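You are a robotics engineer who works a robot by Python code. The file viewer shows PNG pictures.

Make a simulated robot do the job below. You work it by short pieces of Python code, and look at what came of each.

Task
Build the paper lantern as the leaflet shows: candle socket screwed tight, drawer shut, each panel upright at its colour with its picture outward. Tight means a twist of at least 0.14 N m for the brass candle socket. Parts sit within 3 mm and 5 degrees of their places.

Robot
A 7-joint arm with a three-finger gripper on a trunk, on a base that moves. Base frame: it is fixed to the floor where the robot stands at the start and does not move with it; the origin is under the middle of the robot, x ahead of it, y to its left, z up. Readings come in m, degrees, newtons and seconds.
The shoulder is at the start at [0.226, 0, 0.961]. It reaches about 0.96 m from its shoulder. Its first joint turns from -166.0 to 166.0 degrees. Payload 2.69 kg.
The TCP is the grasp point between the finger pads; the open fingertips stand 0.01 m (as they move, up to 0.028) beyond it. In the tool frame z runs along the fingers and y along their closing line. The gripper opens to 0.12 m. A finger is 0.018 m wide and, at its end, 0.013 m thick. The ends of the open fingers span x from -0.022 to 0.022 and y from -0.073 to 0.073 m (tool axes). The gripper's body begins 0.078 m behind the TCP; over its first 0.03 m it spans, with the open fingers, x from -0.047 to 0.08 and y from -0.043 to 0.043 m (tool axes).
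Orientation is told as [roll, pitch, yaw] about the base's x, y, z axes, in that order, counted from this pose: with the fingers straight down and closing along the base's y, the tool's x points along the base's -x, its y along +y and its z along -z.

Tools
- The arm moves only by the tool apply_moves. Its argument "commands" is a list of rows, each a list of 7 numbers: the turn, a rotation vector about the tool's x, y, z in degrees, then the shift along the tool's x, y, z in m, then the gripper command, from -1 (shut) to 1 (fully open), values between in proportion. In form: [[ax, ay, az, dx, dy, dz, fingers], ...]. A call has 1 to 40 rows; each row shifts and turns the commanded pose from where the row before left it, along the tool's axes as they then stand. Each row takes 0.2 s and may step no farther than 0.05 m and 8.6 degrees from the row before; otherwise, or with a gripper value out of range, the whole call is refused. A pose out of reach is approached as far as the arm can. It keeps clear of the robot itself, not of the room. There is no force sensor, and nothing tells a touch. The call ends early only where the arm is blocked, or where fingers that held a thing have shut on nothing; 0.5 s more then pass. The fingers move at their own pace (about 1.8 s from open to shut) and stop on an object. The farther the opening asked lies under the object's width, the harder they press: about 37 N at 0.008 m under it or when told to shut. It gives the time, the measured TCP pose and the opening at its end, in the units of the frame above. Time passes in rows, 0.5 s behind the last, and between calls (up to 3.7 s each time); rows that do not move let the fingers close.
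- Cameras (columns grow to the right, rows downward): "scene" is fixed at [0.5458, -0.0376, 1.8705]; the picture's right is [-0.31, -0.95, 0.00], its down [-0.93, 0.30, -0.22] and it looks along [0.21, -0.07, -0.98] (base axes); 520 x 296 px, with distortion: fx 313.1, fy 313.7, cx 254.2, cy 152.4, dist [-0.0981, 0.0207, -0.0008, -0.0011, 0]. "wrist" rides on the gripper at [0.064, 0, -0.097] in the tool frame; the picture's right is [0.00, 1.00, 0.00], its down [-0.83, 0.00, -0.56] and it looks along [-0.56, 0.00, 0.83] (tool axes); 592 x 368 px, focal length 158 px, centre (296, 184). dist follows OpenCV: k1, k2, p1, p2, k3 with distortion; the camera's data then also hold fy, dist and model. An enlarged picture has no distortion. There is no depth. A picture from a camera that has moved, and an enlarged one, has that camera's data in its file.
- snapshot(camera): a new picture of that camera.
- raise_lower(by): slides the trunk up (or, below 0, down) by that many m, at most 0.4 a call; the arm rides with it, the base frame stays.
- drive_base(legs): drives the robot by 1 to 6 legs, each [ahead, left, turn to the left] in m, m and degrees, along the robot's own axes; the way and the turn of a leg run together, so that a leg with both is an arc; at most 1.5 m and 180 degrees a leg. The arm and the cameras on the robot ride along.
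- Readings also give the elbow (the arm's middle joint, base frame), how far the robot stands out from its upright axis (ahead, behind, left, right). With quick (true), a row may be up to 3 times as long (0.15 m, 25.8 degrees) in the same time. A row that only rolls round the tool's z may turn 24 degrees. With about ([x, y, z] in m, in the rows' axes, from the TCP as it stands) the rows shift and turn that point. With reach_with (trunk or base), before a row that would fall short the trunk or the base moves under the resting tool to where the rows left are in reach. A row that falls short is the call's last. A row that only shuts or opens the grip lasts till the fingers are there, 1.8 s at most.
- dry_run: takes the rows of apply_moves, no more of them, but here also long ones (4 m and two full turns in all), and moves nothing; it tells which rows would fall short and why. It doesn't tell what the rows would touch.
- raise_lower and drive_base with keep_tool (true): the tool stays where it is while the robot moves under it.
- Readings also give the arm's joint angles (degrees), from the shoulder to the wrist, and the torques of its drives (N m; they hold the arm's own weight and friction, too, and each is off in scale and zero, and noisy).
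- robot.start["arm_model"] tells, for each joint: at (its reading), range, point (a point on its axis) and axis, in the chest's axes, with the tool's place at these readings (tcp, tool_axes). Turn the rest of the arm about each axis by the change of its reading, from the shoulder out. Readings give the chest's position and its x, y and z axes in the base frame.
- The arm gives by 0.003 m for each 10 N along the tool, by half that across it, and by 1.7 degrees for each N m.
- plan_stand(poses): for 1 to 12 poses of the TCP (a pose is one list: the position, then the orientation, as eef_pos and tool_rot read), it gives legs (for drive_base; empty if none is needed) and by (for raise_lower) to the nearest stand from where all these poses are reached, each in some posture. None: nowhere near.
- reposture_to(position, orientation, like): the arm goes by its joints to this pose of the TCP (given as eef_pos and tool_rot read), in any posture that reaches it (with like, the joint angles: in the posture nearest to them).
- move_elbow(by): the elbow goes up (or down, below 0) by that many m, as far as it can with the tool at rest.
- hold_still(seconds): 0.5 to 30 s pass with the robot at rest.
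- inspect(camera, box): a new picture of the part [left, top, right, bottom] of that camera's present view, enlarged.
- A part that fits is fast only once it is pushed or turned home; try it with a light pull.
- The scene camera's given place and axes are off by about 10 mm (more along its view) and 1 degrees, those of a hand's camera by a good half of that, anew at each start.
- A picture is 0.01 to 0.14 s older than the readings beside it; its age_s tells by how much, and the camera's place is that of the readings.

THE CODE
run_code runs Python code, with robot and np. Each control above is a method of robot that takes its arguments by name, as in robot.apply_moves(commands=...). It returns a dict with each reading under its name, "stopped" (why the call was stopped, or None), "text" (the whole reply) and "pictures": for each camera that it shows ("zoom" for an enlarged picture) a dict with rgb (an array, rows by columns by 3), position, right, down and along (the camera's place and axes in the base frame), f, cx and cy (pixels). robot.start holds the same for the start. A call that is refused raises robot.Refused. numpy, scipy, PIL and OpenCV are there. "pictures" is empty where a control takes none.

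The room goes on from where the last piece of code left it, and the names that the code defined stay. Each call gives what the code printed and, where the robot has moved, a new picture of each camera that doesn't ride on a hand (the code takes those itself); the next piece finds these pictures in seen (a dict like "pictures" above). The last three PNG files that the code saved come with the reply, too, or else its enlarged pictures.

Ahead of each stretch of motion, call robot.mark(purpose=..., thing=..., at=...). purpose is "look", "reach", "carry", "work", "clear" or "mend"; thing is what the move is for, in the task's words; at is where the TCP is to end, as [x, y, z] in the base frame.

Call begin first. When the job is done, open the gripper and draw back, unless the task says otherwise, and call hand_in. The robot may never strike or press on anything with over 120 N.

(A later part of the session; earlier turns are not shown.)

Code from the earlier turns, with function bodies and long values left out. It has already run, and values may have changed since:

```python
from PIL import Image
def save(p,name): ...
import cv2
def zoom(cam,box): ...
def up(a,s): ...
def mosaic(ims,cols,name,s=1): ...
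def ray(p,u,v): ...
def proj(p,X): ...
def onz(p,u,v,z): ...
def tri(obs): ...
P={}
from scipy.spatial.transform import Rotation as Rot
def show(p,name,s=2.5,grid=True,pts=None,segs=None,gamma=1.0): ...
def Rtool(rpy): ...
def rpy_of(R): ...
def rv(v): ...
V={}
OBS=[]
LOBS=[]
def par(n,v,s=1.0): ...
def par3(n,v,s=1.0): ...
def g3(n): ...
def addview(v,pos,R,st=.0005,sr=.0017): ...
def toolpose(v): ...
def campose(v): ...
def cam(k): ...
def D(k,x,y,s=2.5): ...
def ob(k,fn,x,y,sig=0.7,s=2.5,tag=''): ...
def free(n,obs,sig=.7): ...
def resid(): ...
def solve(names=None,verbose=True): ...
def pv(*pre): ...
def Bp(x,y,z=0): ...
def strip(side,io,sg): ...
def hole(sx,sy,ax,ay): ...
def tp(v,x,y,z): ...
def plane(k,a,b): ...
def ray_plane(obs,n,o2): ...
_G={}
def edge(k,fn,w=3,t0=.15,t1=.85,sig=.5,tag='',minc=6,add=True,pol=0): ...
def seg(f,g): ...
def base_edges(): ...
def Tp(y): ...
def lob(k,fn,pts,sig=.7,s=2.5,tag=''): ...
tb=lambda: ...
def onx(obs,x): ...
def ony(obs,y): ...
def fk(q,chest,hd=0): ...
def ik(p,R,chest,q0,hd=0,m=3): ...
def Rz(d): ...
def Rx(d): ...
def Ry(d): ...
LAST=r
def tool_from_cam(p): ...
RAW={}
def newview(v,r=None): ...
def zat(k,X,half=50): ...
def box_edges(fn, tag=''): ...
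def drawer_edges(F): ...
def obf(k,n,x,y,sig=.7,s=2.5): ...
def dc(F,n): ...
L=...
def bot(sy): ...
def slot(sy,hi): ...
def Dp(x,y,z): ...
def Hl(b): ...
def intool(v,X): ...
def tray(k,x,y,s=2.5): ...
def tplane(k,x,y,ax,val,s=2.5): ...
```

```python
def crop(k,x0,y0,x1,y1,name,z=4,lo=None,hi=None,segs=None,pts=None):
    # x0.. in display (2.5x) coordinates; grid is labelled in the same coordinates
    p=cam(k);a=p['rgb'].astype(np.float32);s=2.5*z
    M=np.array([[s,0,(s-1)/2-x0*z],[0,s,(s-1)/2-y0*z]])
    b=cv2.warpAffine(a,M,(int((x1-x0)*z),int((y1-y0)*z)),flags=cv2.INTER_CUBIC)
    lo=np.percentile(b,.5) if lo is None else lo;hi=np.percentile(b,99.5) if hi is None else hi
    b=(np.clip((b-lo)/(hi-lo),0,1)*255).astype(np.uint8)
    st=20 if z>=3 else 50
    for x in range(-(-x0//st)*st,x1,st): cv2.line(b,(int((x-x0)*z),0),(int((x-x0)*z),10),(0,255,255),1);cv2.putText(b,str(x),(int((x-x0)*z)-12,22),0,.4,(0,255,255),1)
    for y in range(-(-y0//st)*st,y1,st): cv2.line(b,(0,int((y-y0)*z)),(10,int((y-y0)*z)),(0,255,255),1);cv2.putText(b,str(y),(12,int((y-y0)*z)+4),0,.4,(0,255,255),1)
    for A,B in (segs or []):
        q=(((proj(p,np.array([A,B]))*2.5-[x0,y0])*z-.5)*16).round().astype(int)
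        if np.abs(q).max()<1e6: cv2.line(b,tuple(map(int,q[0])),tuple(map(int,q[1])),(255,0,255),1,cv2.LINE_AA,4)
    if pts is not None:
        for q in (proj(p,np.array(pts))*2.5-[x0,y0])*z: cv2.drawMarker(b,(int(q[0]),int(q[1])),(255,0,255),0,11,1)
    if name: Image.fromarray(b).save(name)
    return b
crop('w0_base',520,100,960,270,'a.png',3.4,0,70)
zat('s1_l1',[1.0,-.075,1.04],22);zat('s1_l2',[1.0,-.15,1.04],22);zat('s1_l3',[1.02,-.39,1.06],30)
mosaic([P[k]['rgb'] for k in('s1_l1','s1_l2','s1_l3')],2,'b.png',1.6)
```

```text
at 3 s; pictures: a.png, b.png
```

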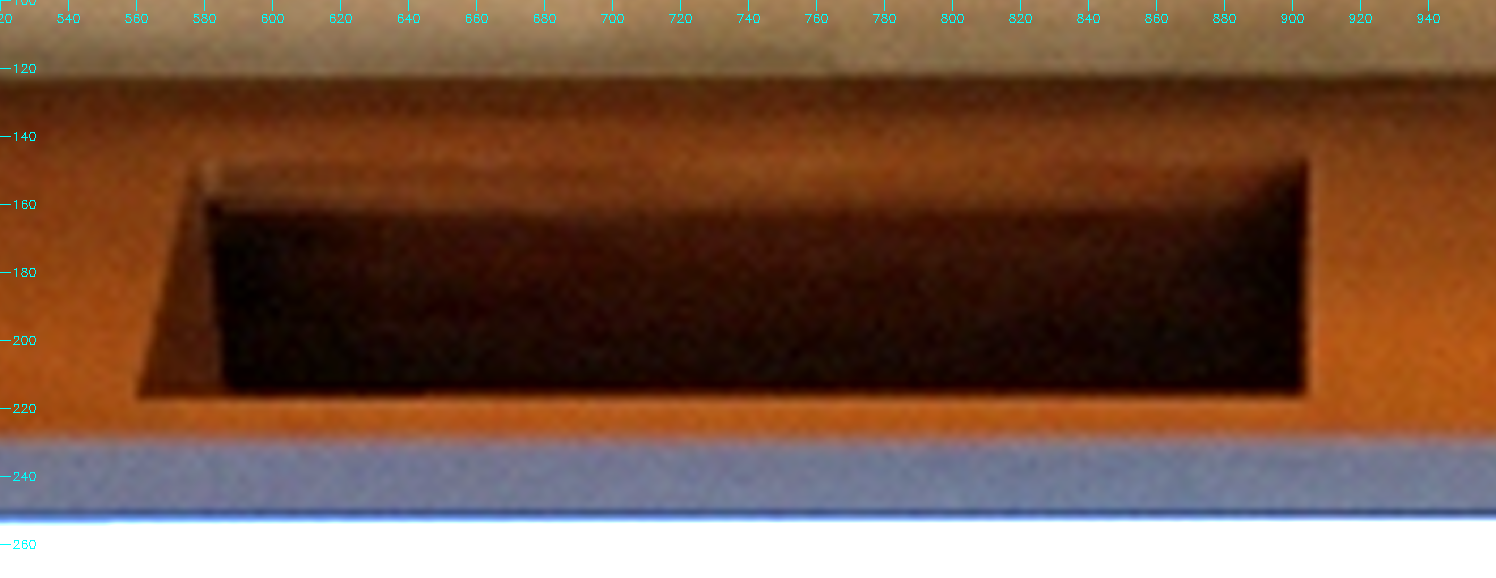

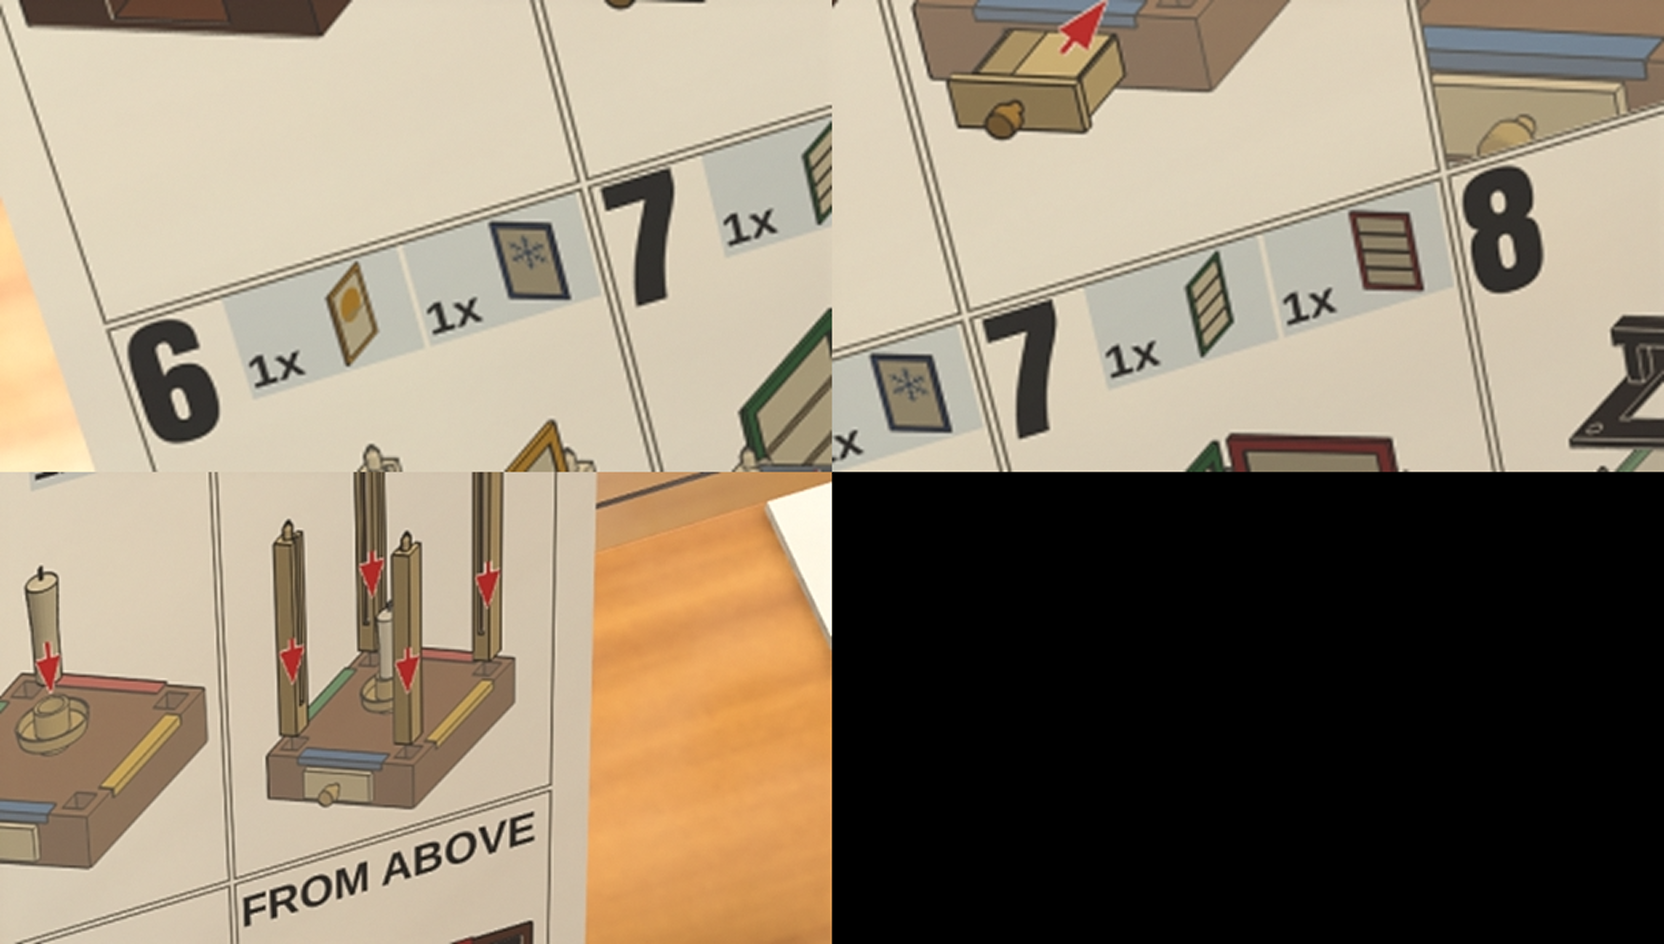

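```python
from scipy.spatial.transform import Slerp
CMD={'p':toolpose('w1')[0].copy(),'R':toolpose('w1')[1].copy(),'w':.12}
LOG=[]
def G(w): return float(np.clip(w/.06-1,-1,1))
def rows_from(poses):
    p,R=CMD['p'],CMD['R'];rows=[]
    for q,S,w in poses:
        rows.append([*map(float,np.degrees(Rot.from_matrix(R.T@S).as_rotvec())),*map(float,R.T@(q-p)),G(w)]);p,R=q,S
    return rows
def path(wps,v=.045,om=8.2,blend=.04,ease=2.0):
    # wps: list of (pos, R or None, opening or None); smooth corners, eased ends
    ps=[CMD['p']];Rs=[CMD['R']];ws=[CMD['w']]
    for q,S,w in wps: ps.append(np.array(q,float));Rs.append(Rs[-1] if S is None else S);ws.append(ws[-1] if w is None else w)
    n=len(wps);dp=[ps[i+1]-ps[i] for i in range(n)];dr=[Rot.from_matrix(Rs[i+1]@Rs[i].T).as_rotvec() for i in range(n)]
    T=np.array([max(np.linalg.norm(dp[i])/v,np.degrees(np.linalg.norm(dr[i]))/om,1e-3) for i in range(n)]);K=np.r_[0,np.cumsum(T)]
    bl=np.broadcast_to(blend,max(n-1,1));b=[0]+[min(bl[i-1]/v,T[i-1]/2,T[i]/2) for i in range(1,n)]+[0]
    def ramp(x,h): return np.where(x<-h,0,np.where(x>h,x,(x+h)**2/(4*h+1e-12)))
    def at(t):
        p=ps[0].copy();R=Rs[0]
        for i in range(n):
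            f=float(ramp(t-K[i],b[i])-ramp(t-K[i+1],b[i+1]))/T[i];p=p+f*dp[i];R=rv(f*dr[i])@R
        return p,R,ws[min(int(np.searchsorted(K,t-1e-9)),n)]
    tot=K[-1];e=min(ease,tot);N=max(int(np.ceil(tot+e)),1)
    u=np.linspace(0,N,N*50+1);vel=np.minimum(1,np.minimum(u,N-u)/max(e,1e-6));s=np.cumsum(vel);s=(s-s[0])/(s[-1]-s[0])*tot
    return [at(s[50*(i+1)]) for i in range(N)]
def run(poses,dry=False,quiet=False,**kw):
    global LAST
    assert len(poses)<=40,len(poses)
    rows=rows_from(poses)
    d=robot.dry_run(commands=rows)['text']
    if dry or 'every row' not in d:
        print('DRY',len(rows),d)
        if dry: return
        raise RuntimeError('not in reach')
    r=robot.apply_moves(commands=rows,**kw);LAST=r
    CMD['p'],CMD['R'],CMD['w']=poses[-1][0].copy(),poses[-1][1].copy(),poses[-1][2]
    LOG.append((dict(CMD),{k:v for k,v in r.items() if k!='pictures'}))
    rep(r,len(rows))
    if r['stopped']: print(r['text']);raise RuntimeError('stopped')
    return r
def rep(r,n=0):
    e=np.array(r['eef_pos'])-CMD['p'];a=np.degrees(Rot.from_matrix(Rtool(r['tool_rot'])@CMD['R'].T).as_rotvec())
    print('rows',n,'t',r['t'],'eef',r['eef_pos'],r['tool_rot'],'err mm',(e*1000).round(1),'deg',a.round(2),'open',r['opening'])
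    print('   q',r['joint angles'],'tau',r['joint torques'],'elbow',r['elbow'],'chest z',r['chest position'][2])
def go(wps,dry=False,**kw): return run(path(wps,**kw),dry)
def grip(w): return run([(CMD['p'],CMD['R'],w)])
def drawer_grasp(tip=.0267,yc=-.0125,zc=.0195):
    R=Rz(np.degrees(V['D_th']))@Rtool([0,-20,90])
    return Dp(-V['D_pt']/2,yc,zc)-R[:,2]*tip,R
pg,Rg=drawer_grasp();print(pg,rpy_of(Rg))
pre=pg-Rg[:,2]*.045
robot.mark(purpose='reach',thing='drawer',at=pg.tolist())
r=go([(pg-Rg[:,2]*.12,Rg,.026),(pre,Rg,.026)]);print(r['pictures'].keys())
newview('w2');show('w2_full','a.png',segs=[e() for e,t in drawer_edges(Dp)+base_edges()])
```

```text
[ 0.8825 -0.1626  0.8231] [  0.     -20.      22.0004]
rows 9 t 5.6 eef [0.8666, -0.167, 0.8648] [0.2, -20.1, 21.6] err mm [-1.6  1.4 -0.5] deg [ 0.21 -0.02 -0.33] open 0.0256
   q [-36.7, 102.6, 88.6, 118.8, 97.8, 90.2, 75.7] tau [-0.12, 16.17, -10.44, -2.29, 0.53, 0.07, -0.15] elbow [0.7051, 0.1509, 1.1095] chest z 1.0308
dict_keys([])
w2 cam-eef (tool mm) [-1.4 -1.2  1.2] deg [-0.04 -0.04 -0.39]
at 6 s; pictures: scene, a.png
```

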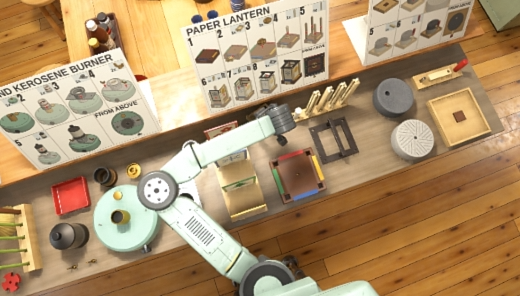

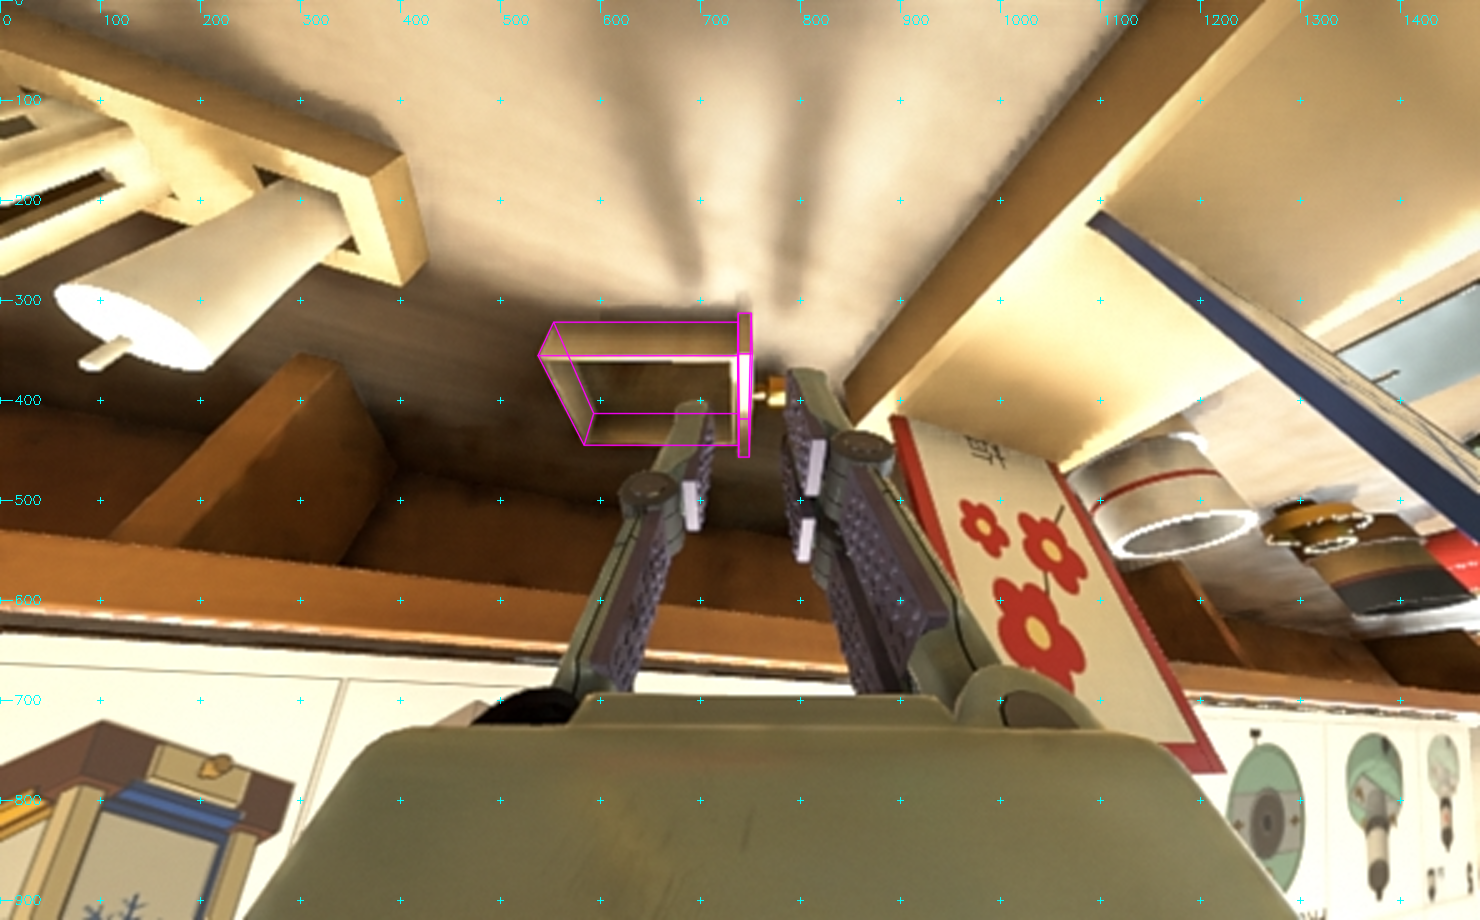

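```python
zat('w2_dr',Dp(.025,0,.015),66)
show('w2_dr','a.png',gamma=.8)
P['w2_rk']=zoom('wrist',[10,45,190,157]);show('w2_rk','b.png')
P['w2_f']=zoom('wrist',[240,140,370,230]);show('w2_f','c.png',gamma=.7)
```

```text
at 6 s; pictures: a.png, b.png, c.png
```

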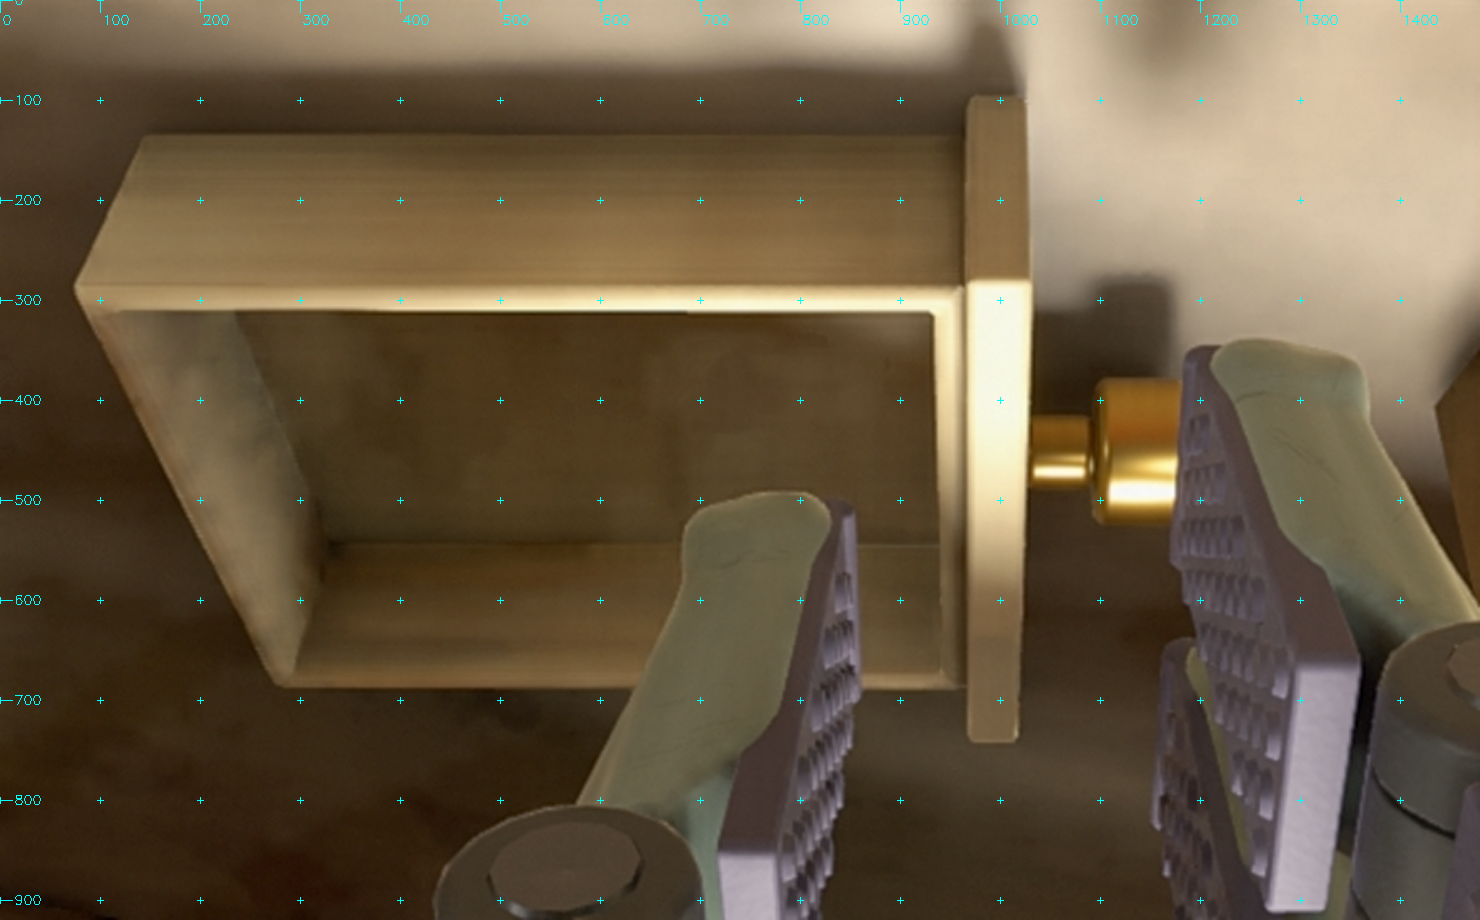

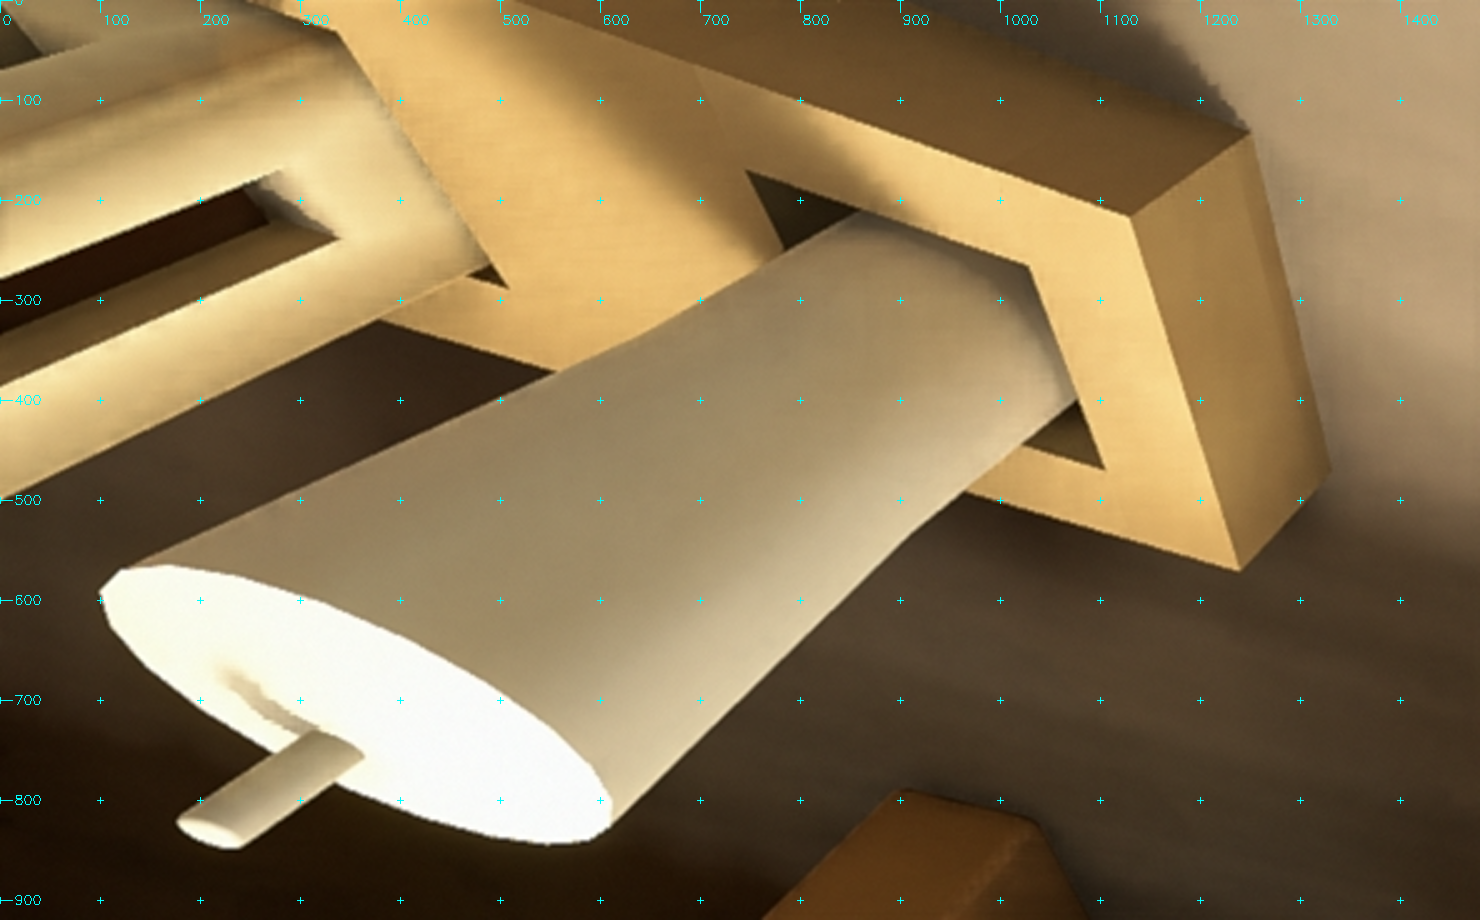

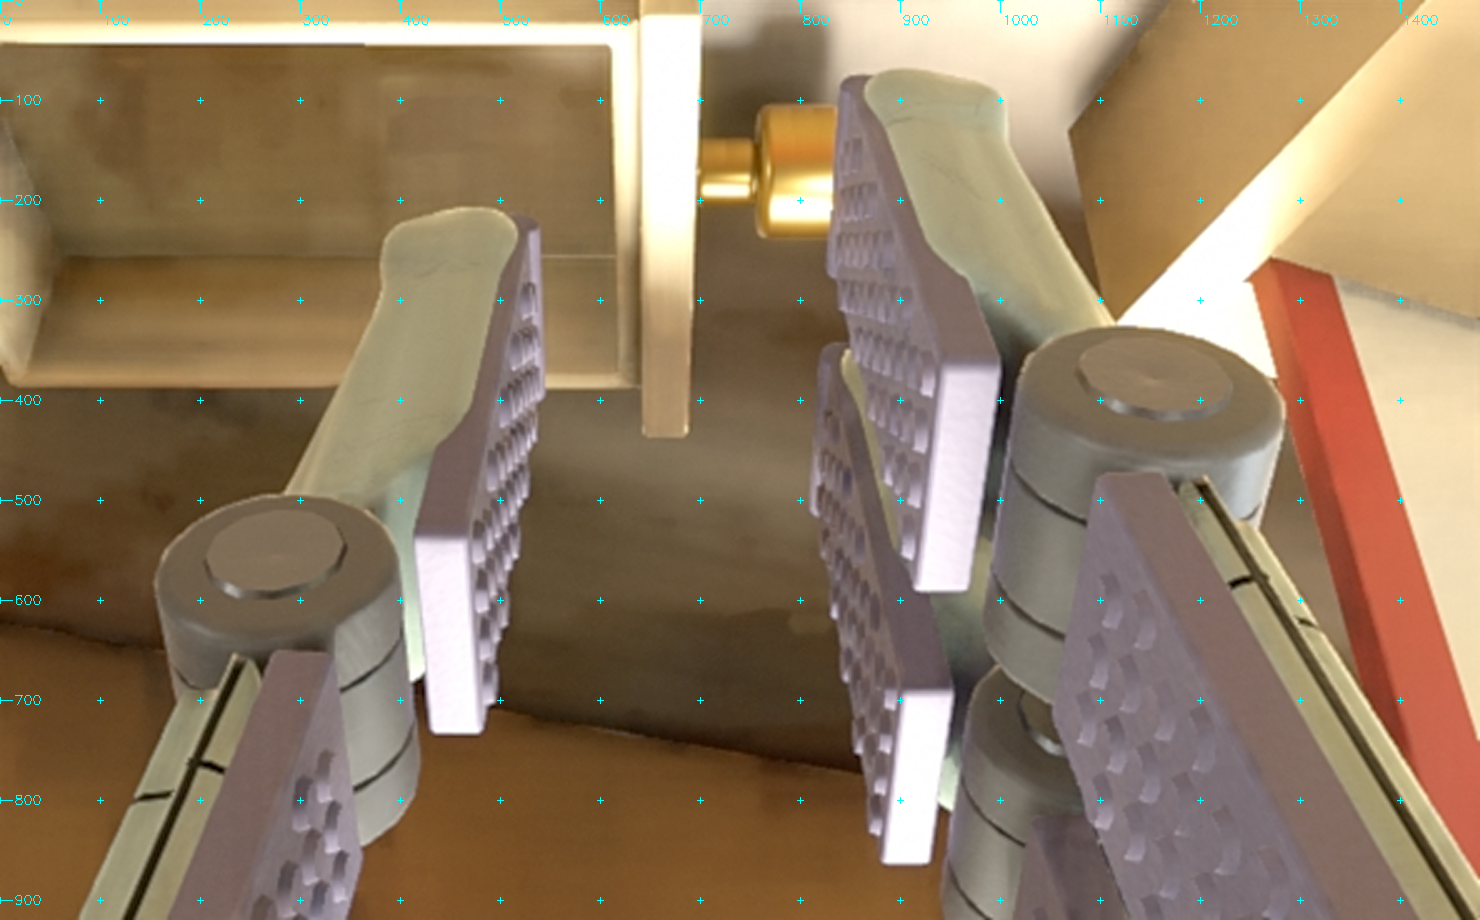

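```python
OBS[:]=[o for o in OBS if o[5]!='finger']
par('F_hw',.009,.0005);par('F_xc',.013,.0004);par('F_yo',.001,.001);par('F_yt',.0005,.001);par('F_L',.048,.01);par('F_hwt',.009,.001)
def fingers(k,w,zn,roots=None,tips=None,sr=1.0,st=2.0):
    v=k.split('_')[0]
    if zn not in V: par(zn,.0275,.001)
    if 'W_'+v not in V: par('W_'+v,w,.0004)
    lay=[(0,1,-1),(0,-1,-1),(1,1,1),(1,-1,1),(-1,1,1),(-1,-1,1)]
    for kind,L,s in(('r',roots,sr),('t',tips,st)):
        for (c,e,sy),q in zip(lay,L or []):
            if q is None: continue
            def f(c=c,e=e,sy=sy,kind=kind):
                p,R=toolpose(v)
                return p+R@np.array([c*V['F_xc']+e*V['F_hw' if kind=='r' else 'F_hwt'],sy*(V['W_'+v]/2+V['F_yo' if kind=='r' else 'F_yt']),V[zn]-(V['F_L'] if kind=='r' else 0)])
            ob(k,f,*q,s,tag='finger'+kind)
fingers('w0_f1',.12,'F_tip',[(655,620),(752,833)],[(1000,208),(1050,400)],1.5)
fingers('w0_f2',.12,'F_tip',[None,None,(935,398),(817,625),(762,712),(677,883)],[None,None,(553,57),(494,250),(470,317),(419,476)],1.5)
fingers('w2_f',.0258,'F_z2',[(470,538),(483,734),(942,363),(919,592),(901,690),(883,864)],[(539,215),(545,397),(840,75),(828,272),(821,343),(810,511)])
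obf('w2_rk','rk1',1129,217,1);obf('w2_rk','rk2',1240,572,1);obf('w2_rk','rk3',1252,131,1);obf('w2_rk','wick',210,833,2);obf('w2_rk','cand',333,742,2)
for n,q in [('rnt',(73,286)),('rnb',(143,133)),('rft',(279,688)),('pnt',(1032,280)),('qnt',(965,280)),('pnb',(1025,96)),('qnb',(968,96)),('pft',(1019,742)),('qft',(967,742))]: ob('w2_dr',dc(Dp,n),*q,1,tag='dr'+n)
ob('w2_dr',lambda:Dp(0,-V['D_w'],0),966,135,1);ob('w2_dr',lambda:Dp(0,V['D_w'],V['D_h']),967,689,1);ob('w2_dr',lambda:Dp(0,-V['D_w'],V['D_h']),965,287,1)
for v in('w1','w2'): par3(v+'t',[0,0,0],.0007)
import time;t0=time.time();solve();print(time.time()-t0);pv('wmt','wmr','w2t','w2r','B','T','D','S','H','F','W','cand','rk1','rk2','rk3')
p,R=toolpose('w2');print('true-cmd',(p-CMD['p'])*1000,np.degrees(Rot.from_matrix(R@CMD['R'].T).as_rotvec()))
def inD(X): return rv([0,0,-V['D_th']])@(X-Dp(0,0,0))
for q in [(1135,378),(1135,451),(1135,524)]: print(inD(ray_plane(D('w2_dr',*q),Dp(0,1,0)-Dp(0,0,0),Dp(0,0,0))))
```

```text
rms 0.74 n 462
  bad w2_rk cand [ 0.6 -5.1]
  badL w1_base ho1-1(1, -1)(-1, -1) [-1.8 -5.1]
3.6524174213409424
wmt.x=0.0706(0.4)  wmt.y=-0.0028(0.2)  wmt.z=-0.1012(0.8)
wmr.x=0.0049(1.2)  wmr.y=0.0017(1.4)  wmr.z=-0.0030(1.5)
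w2t.x=0.0000(0.6)  w2t.y=-0.0000(0.6)  w2t.z=-0.0000(0.5)
w2r.x=0.0001(1.4)  w2r.y=-0.0010(1.5)  w2r.z=0.0004(1.4)
B.x=0.6707(0.7)  B.y=-0.2419(0.5)  B.z=0.8228(1.0)  B_th=0.0101(1.6)  B_hp=0.0600(0.1)  B_hs=0.0089(0.0)  B_sl=0.0442(0.1)  B_si=0.0660(0.2)  B_so=0.0791(0.2)  B_sz=0.0011(0.1)  B_half=0.0779(0.2)  B_H=0.0440(20.0)
T_z=0.7781(1.1)  T_x=0.5575(4.8)  T_th=0.0110(8.1)
D.x=0.9038(1.0)  D.y=-0.1571(0.6)  D.z=0.7850(1000.0)  D_th=-1.1863(2.2)  D_L=0.0838(0.3)  D_w=0.0304(0.1)  D_h=0.0235(0.2)  D_pw=0.0349(0.1)  D_pt=0.0060(0.1)  D_ph=0.0281(0.2)  D_pitch=-0.0000(1.0)  D_pb=-0.0000(0.1)
S_w=0.0311(0.2)  S_lo=-0.0354(0.5)  S_hi=-0.0126(0.5)
H_x=0.9308(1.1)  H_z=0.9051(1.3)  H_t=0.0149(0.8)
F_tip=0.0100(0.4)  F_hw=0.0087(0.1)  F_xc=0.0129(0.1)  F_yo=0.0015(0.3)  F_yt=-0.0002(0.3)  F_L=0.0459(0.4)  F_hwt=0.0093(0.2)  F_z2=0.0277(0.5)
W_w0=0.1200(0.4)  W_w2=0.0258(0.4)
cand.x=0.8745(1.1)  cand.y=-0.3125(0.7)  cand.z=0.8615(1.1)
rk1.x=0.8584(1.0)  rk1.y=-0.2931(0.6)  rk1.z=0.7991(1.1)
rk2.x=0.8942(1.1)  rk2.y=-0.2925(0.7)  rk2.z=0.7998(1.2)
rk3.x=0.8583(1.0)  rk3.y=-0.2933(0.6)  rk3.z=0.7774(1.2)
true-cmd [-0.5551  1.1017 -0.8769] [ 0.1839 -0.1146 -0.1217]
[-0.0191  0.      0.0021]
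[-0.0185  0.      0.0139]
[-0.0179  0.      0.025 ]
at 6 s; pictures: none, as the robot has not moved
```

```python
OFF={'p':np.zeros(3),'R':np.eye(3)}
def setoff(v):
    p,R=toolpose(v);OFF['p']=p-CMD['p'];OFF['R']=R@CMD['R'].T
    print('true-cmd',(OFF['p']*1000).round(2),np.degrees(Rot.from_matrix(OFF['R']).as_rotvec()).round(2))
def C(p,R,w=None): return (np.asarray(p,float)-OFF['p'],OFF['R'].T@R,w)
setoff('w2')
Rg=Rz(np.degrees(V['D_th']))@Rtool([0,-20,90]);pg=Dp(-.0015,-.0135,.0186)-Rg[:,2]*.0275
go([C(pg,Rg)],v=.02)
r=grip(0)
newview('w3');zat('w3_dr',Dp(.03,0,.015),85)
show('w3_dr','a.png',gamma=.8,segs=[e() for e,t in drawer_edges(Dp)])
```

```text
true-cmd [-0.56  1.1  -0.88] [ 0.18 -0.11 -0.12]
rows 5 t 6.9 eef [0.8803, -0.167, 0.8239] [-0.1, -19.8, 21.9] err mm [-2.3 -1.6  0.5] deg [ 0.02  0.04 -0.29] open 0.0256
   q [-35.9, 99.7, 93.6, 117.1, 102.3, 86.9, 76.0] tau [1.01, 15.46, -9.24, -1.51, 0.5, -0.31, -0.12] elbow [0.7127, 0.1483, 1.0942] chest z 1.031
rows 1 t 8.1 eef [0.8809, -0.1675, 0.8224] [-0.1, -19.8, 21.9] err mm [-1.7 -2.1 -1. ] deg [ 0.02  0.04 -0.29] open 0.0091
   q [-35.9, 99.6, 93.7, 117.1, 102.5, 86.8, 75.9] tau [0.57, 16.59, -10.16, -1.75, 0.5, 0.17, -0.09] elbow [0.7129, 0.1499, 1.0868] chest z 1.0308
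w3 cam-eef (tool mm) [0.1 1.3 1. ] deg [-0.04 -0.06 -0.1 ]
at 8 s; pictures: scene, a.png
```

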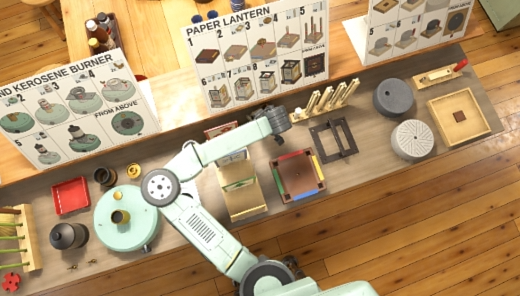

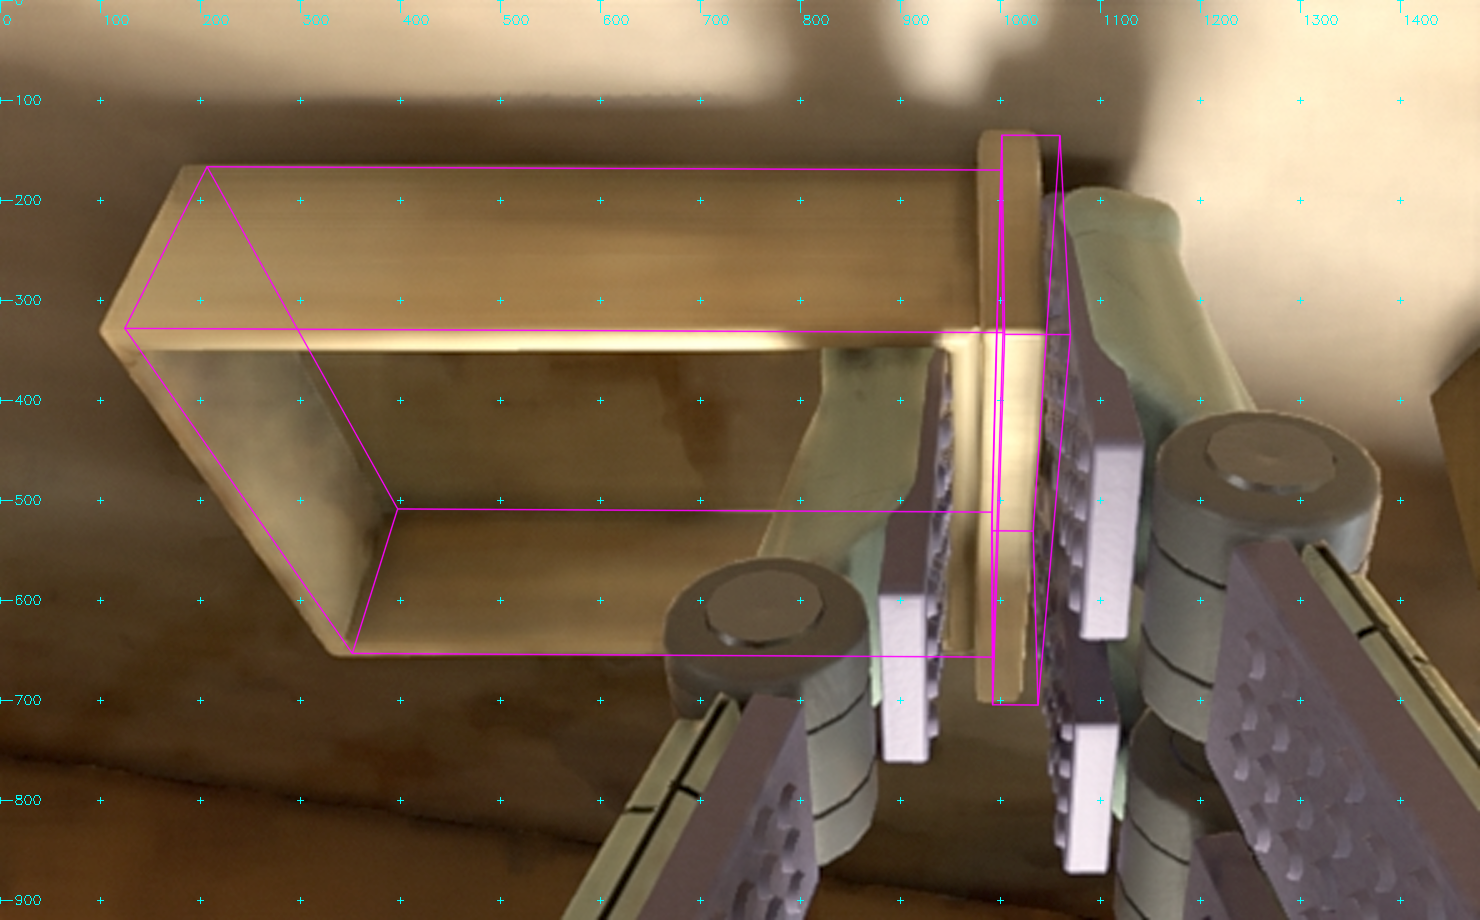

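```python
HELD={}
def held(n,v,Tp_,TR,st=.005,sr=.05):
    # rigid part in the tool frame of view v
    HELD[n]=(v,TR);par3(n+'t',Tp_,st);par3(n+'r',[0,0,0],sr)
    def F(x,y,z):
        p,R=toolpose(v);return p+R@(g3(n+'t')+rv(g3(n+'r'))@TR@np.array([x,y,z]))
    return F
def inhand(n): return g3(n+'t'),rv(g3(n+'r'))@HELD[n][1]
def N6(*ns): return [n+a+'.'+c for n in ns for a in'tr' for c in 'xyz']
def partpose(n):
    p,R=toolpose(HELD[n][0]);t,S=inhand(n);return p+R@t,R@S
def tool_for(n,X,RX):
    t,S=inhand(n);R=RX@S.T;return np.asarray(X)-R@t,R
def lsolve(v,names):
    # solve only these parameters against the observations of view v
    global OBS,LOBS
    vs=[v] if isinstance(v,str) else v
    O,Lo=OBS,LOBS
    OBS=[o for o in O if o[0].split('_')[0] in vs];LOBS=[o for o in Lo if o[0].split('_')[0] in vs]
    try: solve(names)
    finally: OBS,LOBS=O,Lo
p,R=toolpose('w3');F3=held('dh3','w3',R.T@(Dp(0,0,0)-p),R.T@rv([0,0,V['D_th']]))
for n,q in [('rnt',(98,330)),('rnb',(184,165)),('rft',(333,657)),('pnt',(1046,329)),('qnt',(980,329)),('pnb',(1037,129)),('qnb',(980,129)),('pft',(1021,702)),('qft',(976,702))]: ob('w3_dr',dc(F3,n),*q,1,tag='dr'+n)
lsolve('w3',N6('dh3'));print(inhand('dh3'))
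X,S=partpose('dh3');print(X,Rot.from_matrix(S).as_euler('xyz',degrees=True))
RB=rv([0,0,V['B_th']])
def drawer_target(gap): return tool_for(DH,Bp(-V['B_half']-V['D_L']-gap,0,(V['S_lo']+V['S_hi'])/2-V['D_h']/2),RB)
DH='dh3';pt,Rt=drawer_target(.008);print(pt,rpy_of(Rt))
p0,R0_=CMD['p'].copy(),CMD['R'].copy()
wps=[(p0+[-.006,0,.025],R0_,None),(p0+[-.07,-.015,.06],R0_,None),([.72,-.22,.915],Rz(25)@R0_,None),(pt+[-.012,0,.075],Rt,None),(pt+[-.008,0,.003],Rt,None),(pt,Rt,None)]
robot.mark(purpose='carry',thing='drawer',at=pt.tolist())
go(wps,v=.04,blend=.03)
newview('w4');zat('w4_dr',Bp(-.105,0,-.02),125)
F4=held('dh4','w4',*inhand('dh3'))
slot_edges=[(seg(slot(-1,0),slot(1,0)),'slo'),(seg(slot(-1,1),slot(1,1)),'shi'),(seg(slot(-1,0),slot(-1,1)),'sn'),(seg(slot(1,0),slot(1,1)),'sf')]
show('w4_full','a.png',segs=[e() for e,t in drawer_edges(F4)+base_edges()+slot_edges]);show('w4_dr','b.png',gamma=.7)
```

```text
rms 0.43 n 18
(array([-0.0083, -0.0018,  0.0498]), array([[-0.0046, -0.9415, -0.337 ],
       [-1.    ,  0.0028,  0.0059],
       [-0.0046,  0.337 , -0.9415]]))
[ 0.9043 -0.1594  0.7779] [  0.1352  -0.4303 -67.9207]
[ 0.4996 -0.2682  0.8311] [  0.3564 -19.6957  90.3004]
rows 16 t 11.6 eef [0.4987, -0.2665, 0.831] [0.3, -19.9, 90.4] err mm [-0.9  1.7 -0.1] deg [ 0.2  -0.05  0.08] open 0.0091
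   q [4.6, 107.9, 93.3, 136.7, 64.5, 87.7, -47.5] tau [0.88, 13.54, -8.43, -1.68, -0.37, 0.43, -0.18] elbow [0.744, -0.0921, 1.139] chest z 1.0313
w4 cam-eef (tool mm) [ 1.4 -0.6  1.4] deg [-0.11  0.06 -0.26]
at 12 s; pictures: scene, a.png, b.png
```

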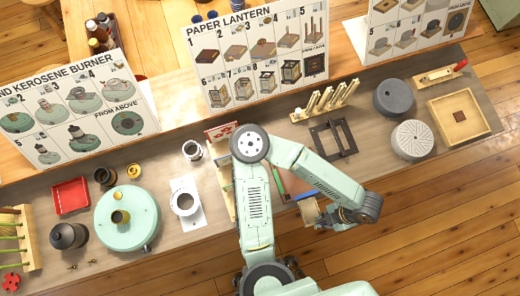

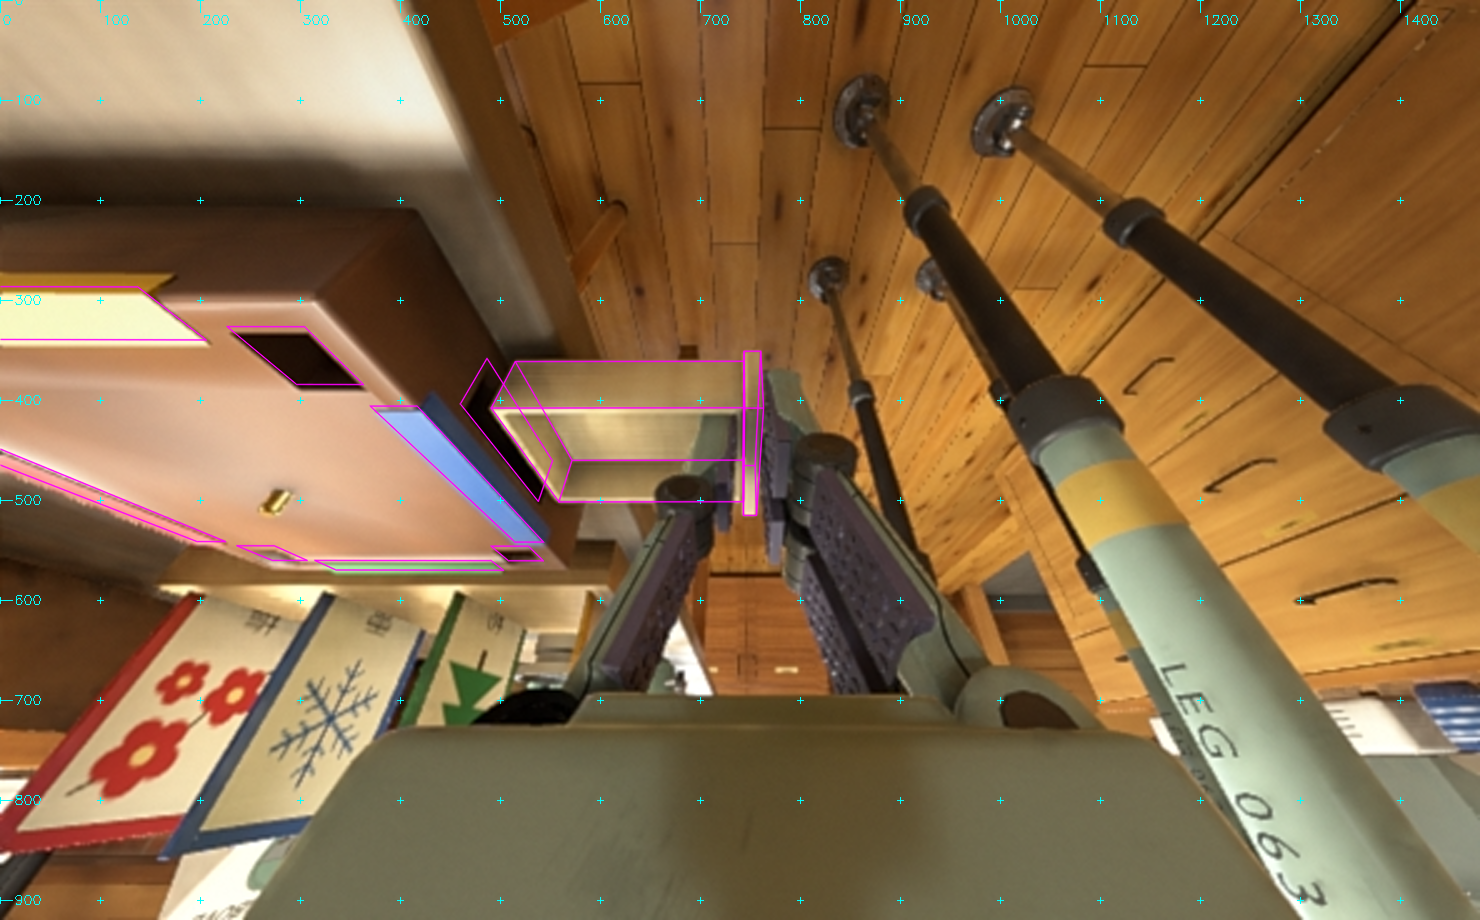

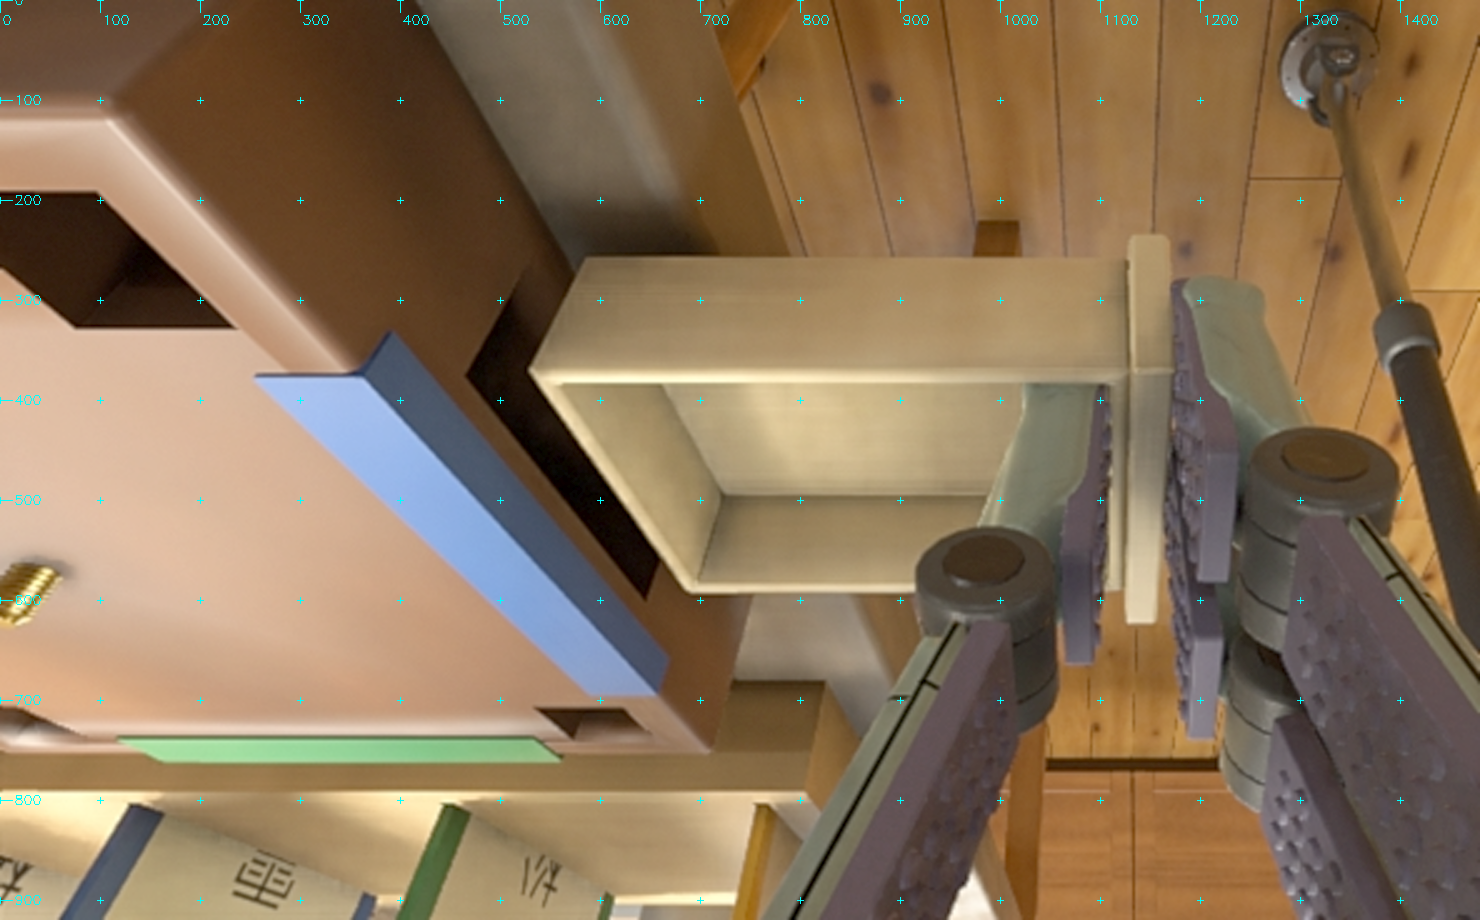

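```python
zat('w4_slot',Bp(-.08,-.006,-.024),56)
P['w4_base']=zoom('wrist',[0,75,260,236])
zat('s4_slot',Bp(-.10,0,-.02),43)
for fn,q in [(strip('b','i',-1),(254,375)),(strip('b','o',-1),(362,375)),(strip('b','o',1),(654,695)),(hole(-1,-1,-1,1),(240,328)),(hole(-1,-1,-1,-1),(98,191)),(strip('g','o',-1),(564,762)),(strip('g','o',1),(160,762))]: ob('w4_dr',fn,*q,1,tag='b')
ob('w4_full',strip('y','i',-1),213,345,1)
par3('w4t',[0,0,0],.0007)
lsolve('w4',N6('w4'));pv('w4t','w4r')
show('w4_slot','a.png',gamma=.55);show('s4_slot','b.png',gamma=.8,segs=[e() for e,t in drawer_edges(F4)+base_edges()]);show('w4_base','c.png',gamma=.7,segs=[e() for e,t in base_edges()+slot_edges])
```

```text
rms 0.9 n 16
w4t.x=0.0006(0.4)  w4t.y=-0.0011(0.3)  w4t.z=-0.0006(0.3)
w4r.x=-0.0016(1.5)  w4r.y=0.0012(1.6)  w4r.z=0.0008(1.4)
at 12 s; pictures: a.png, b.png, c.png
```

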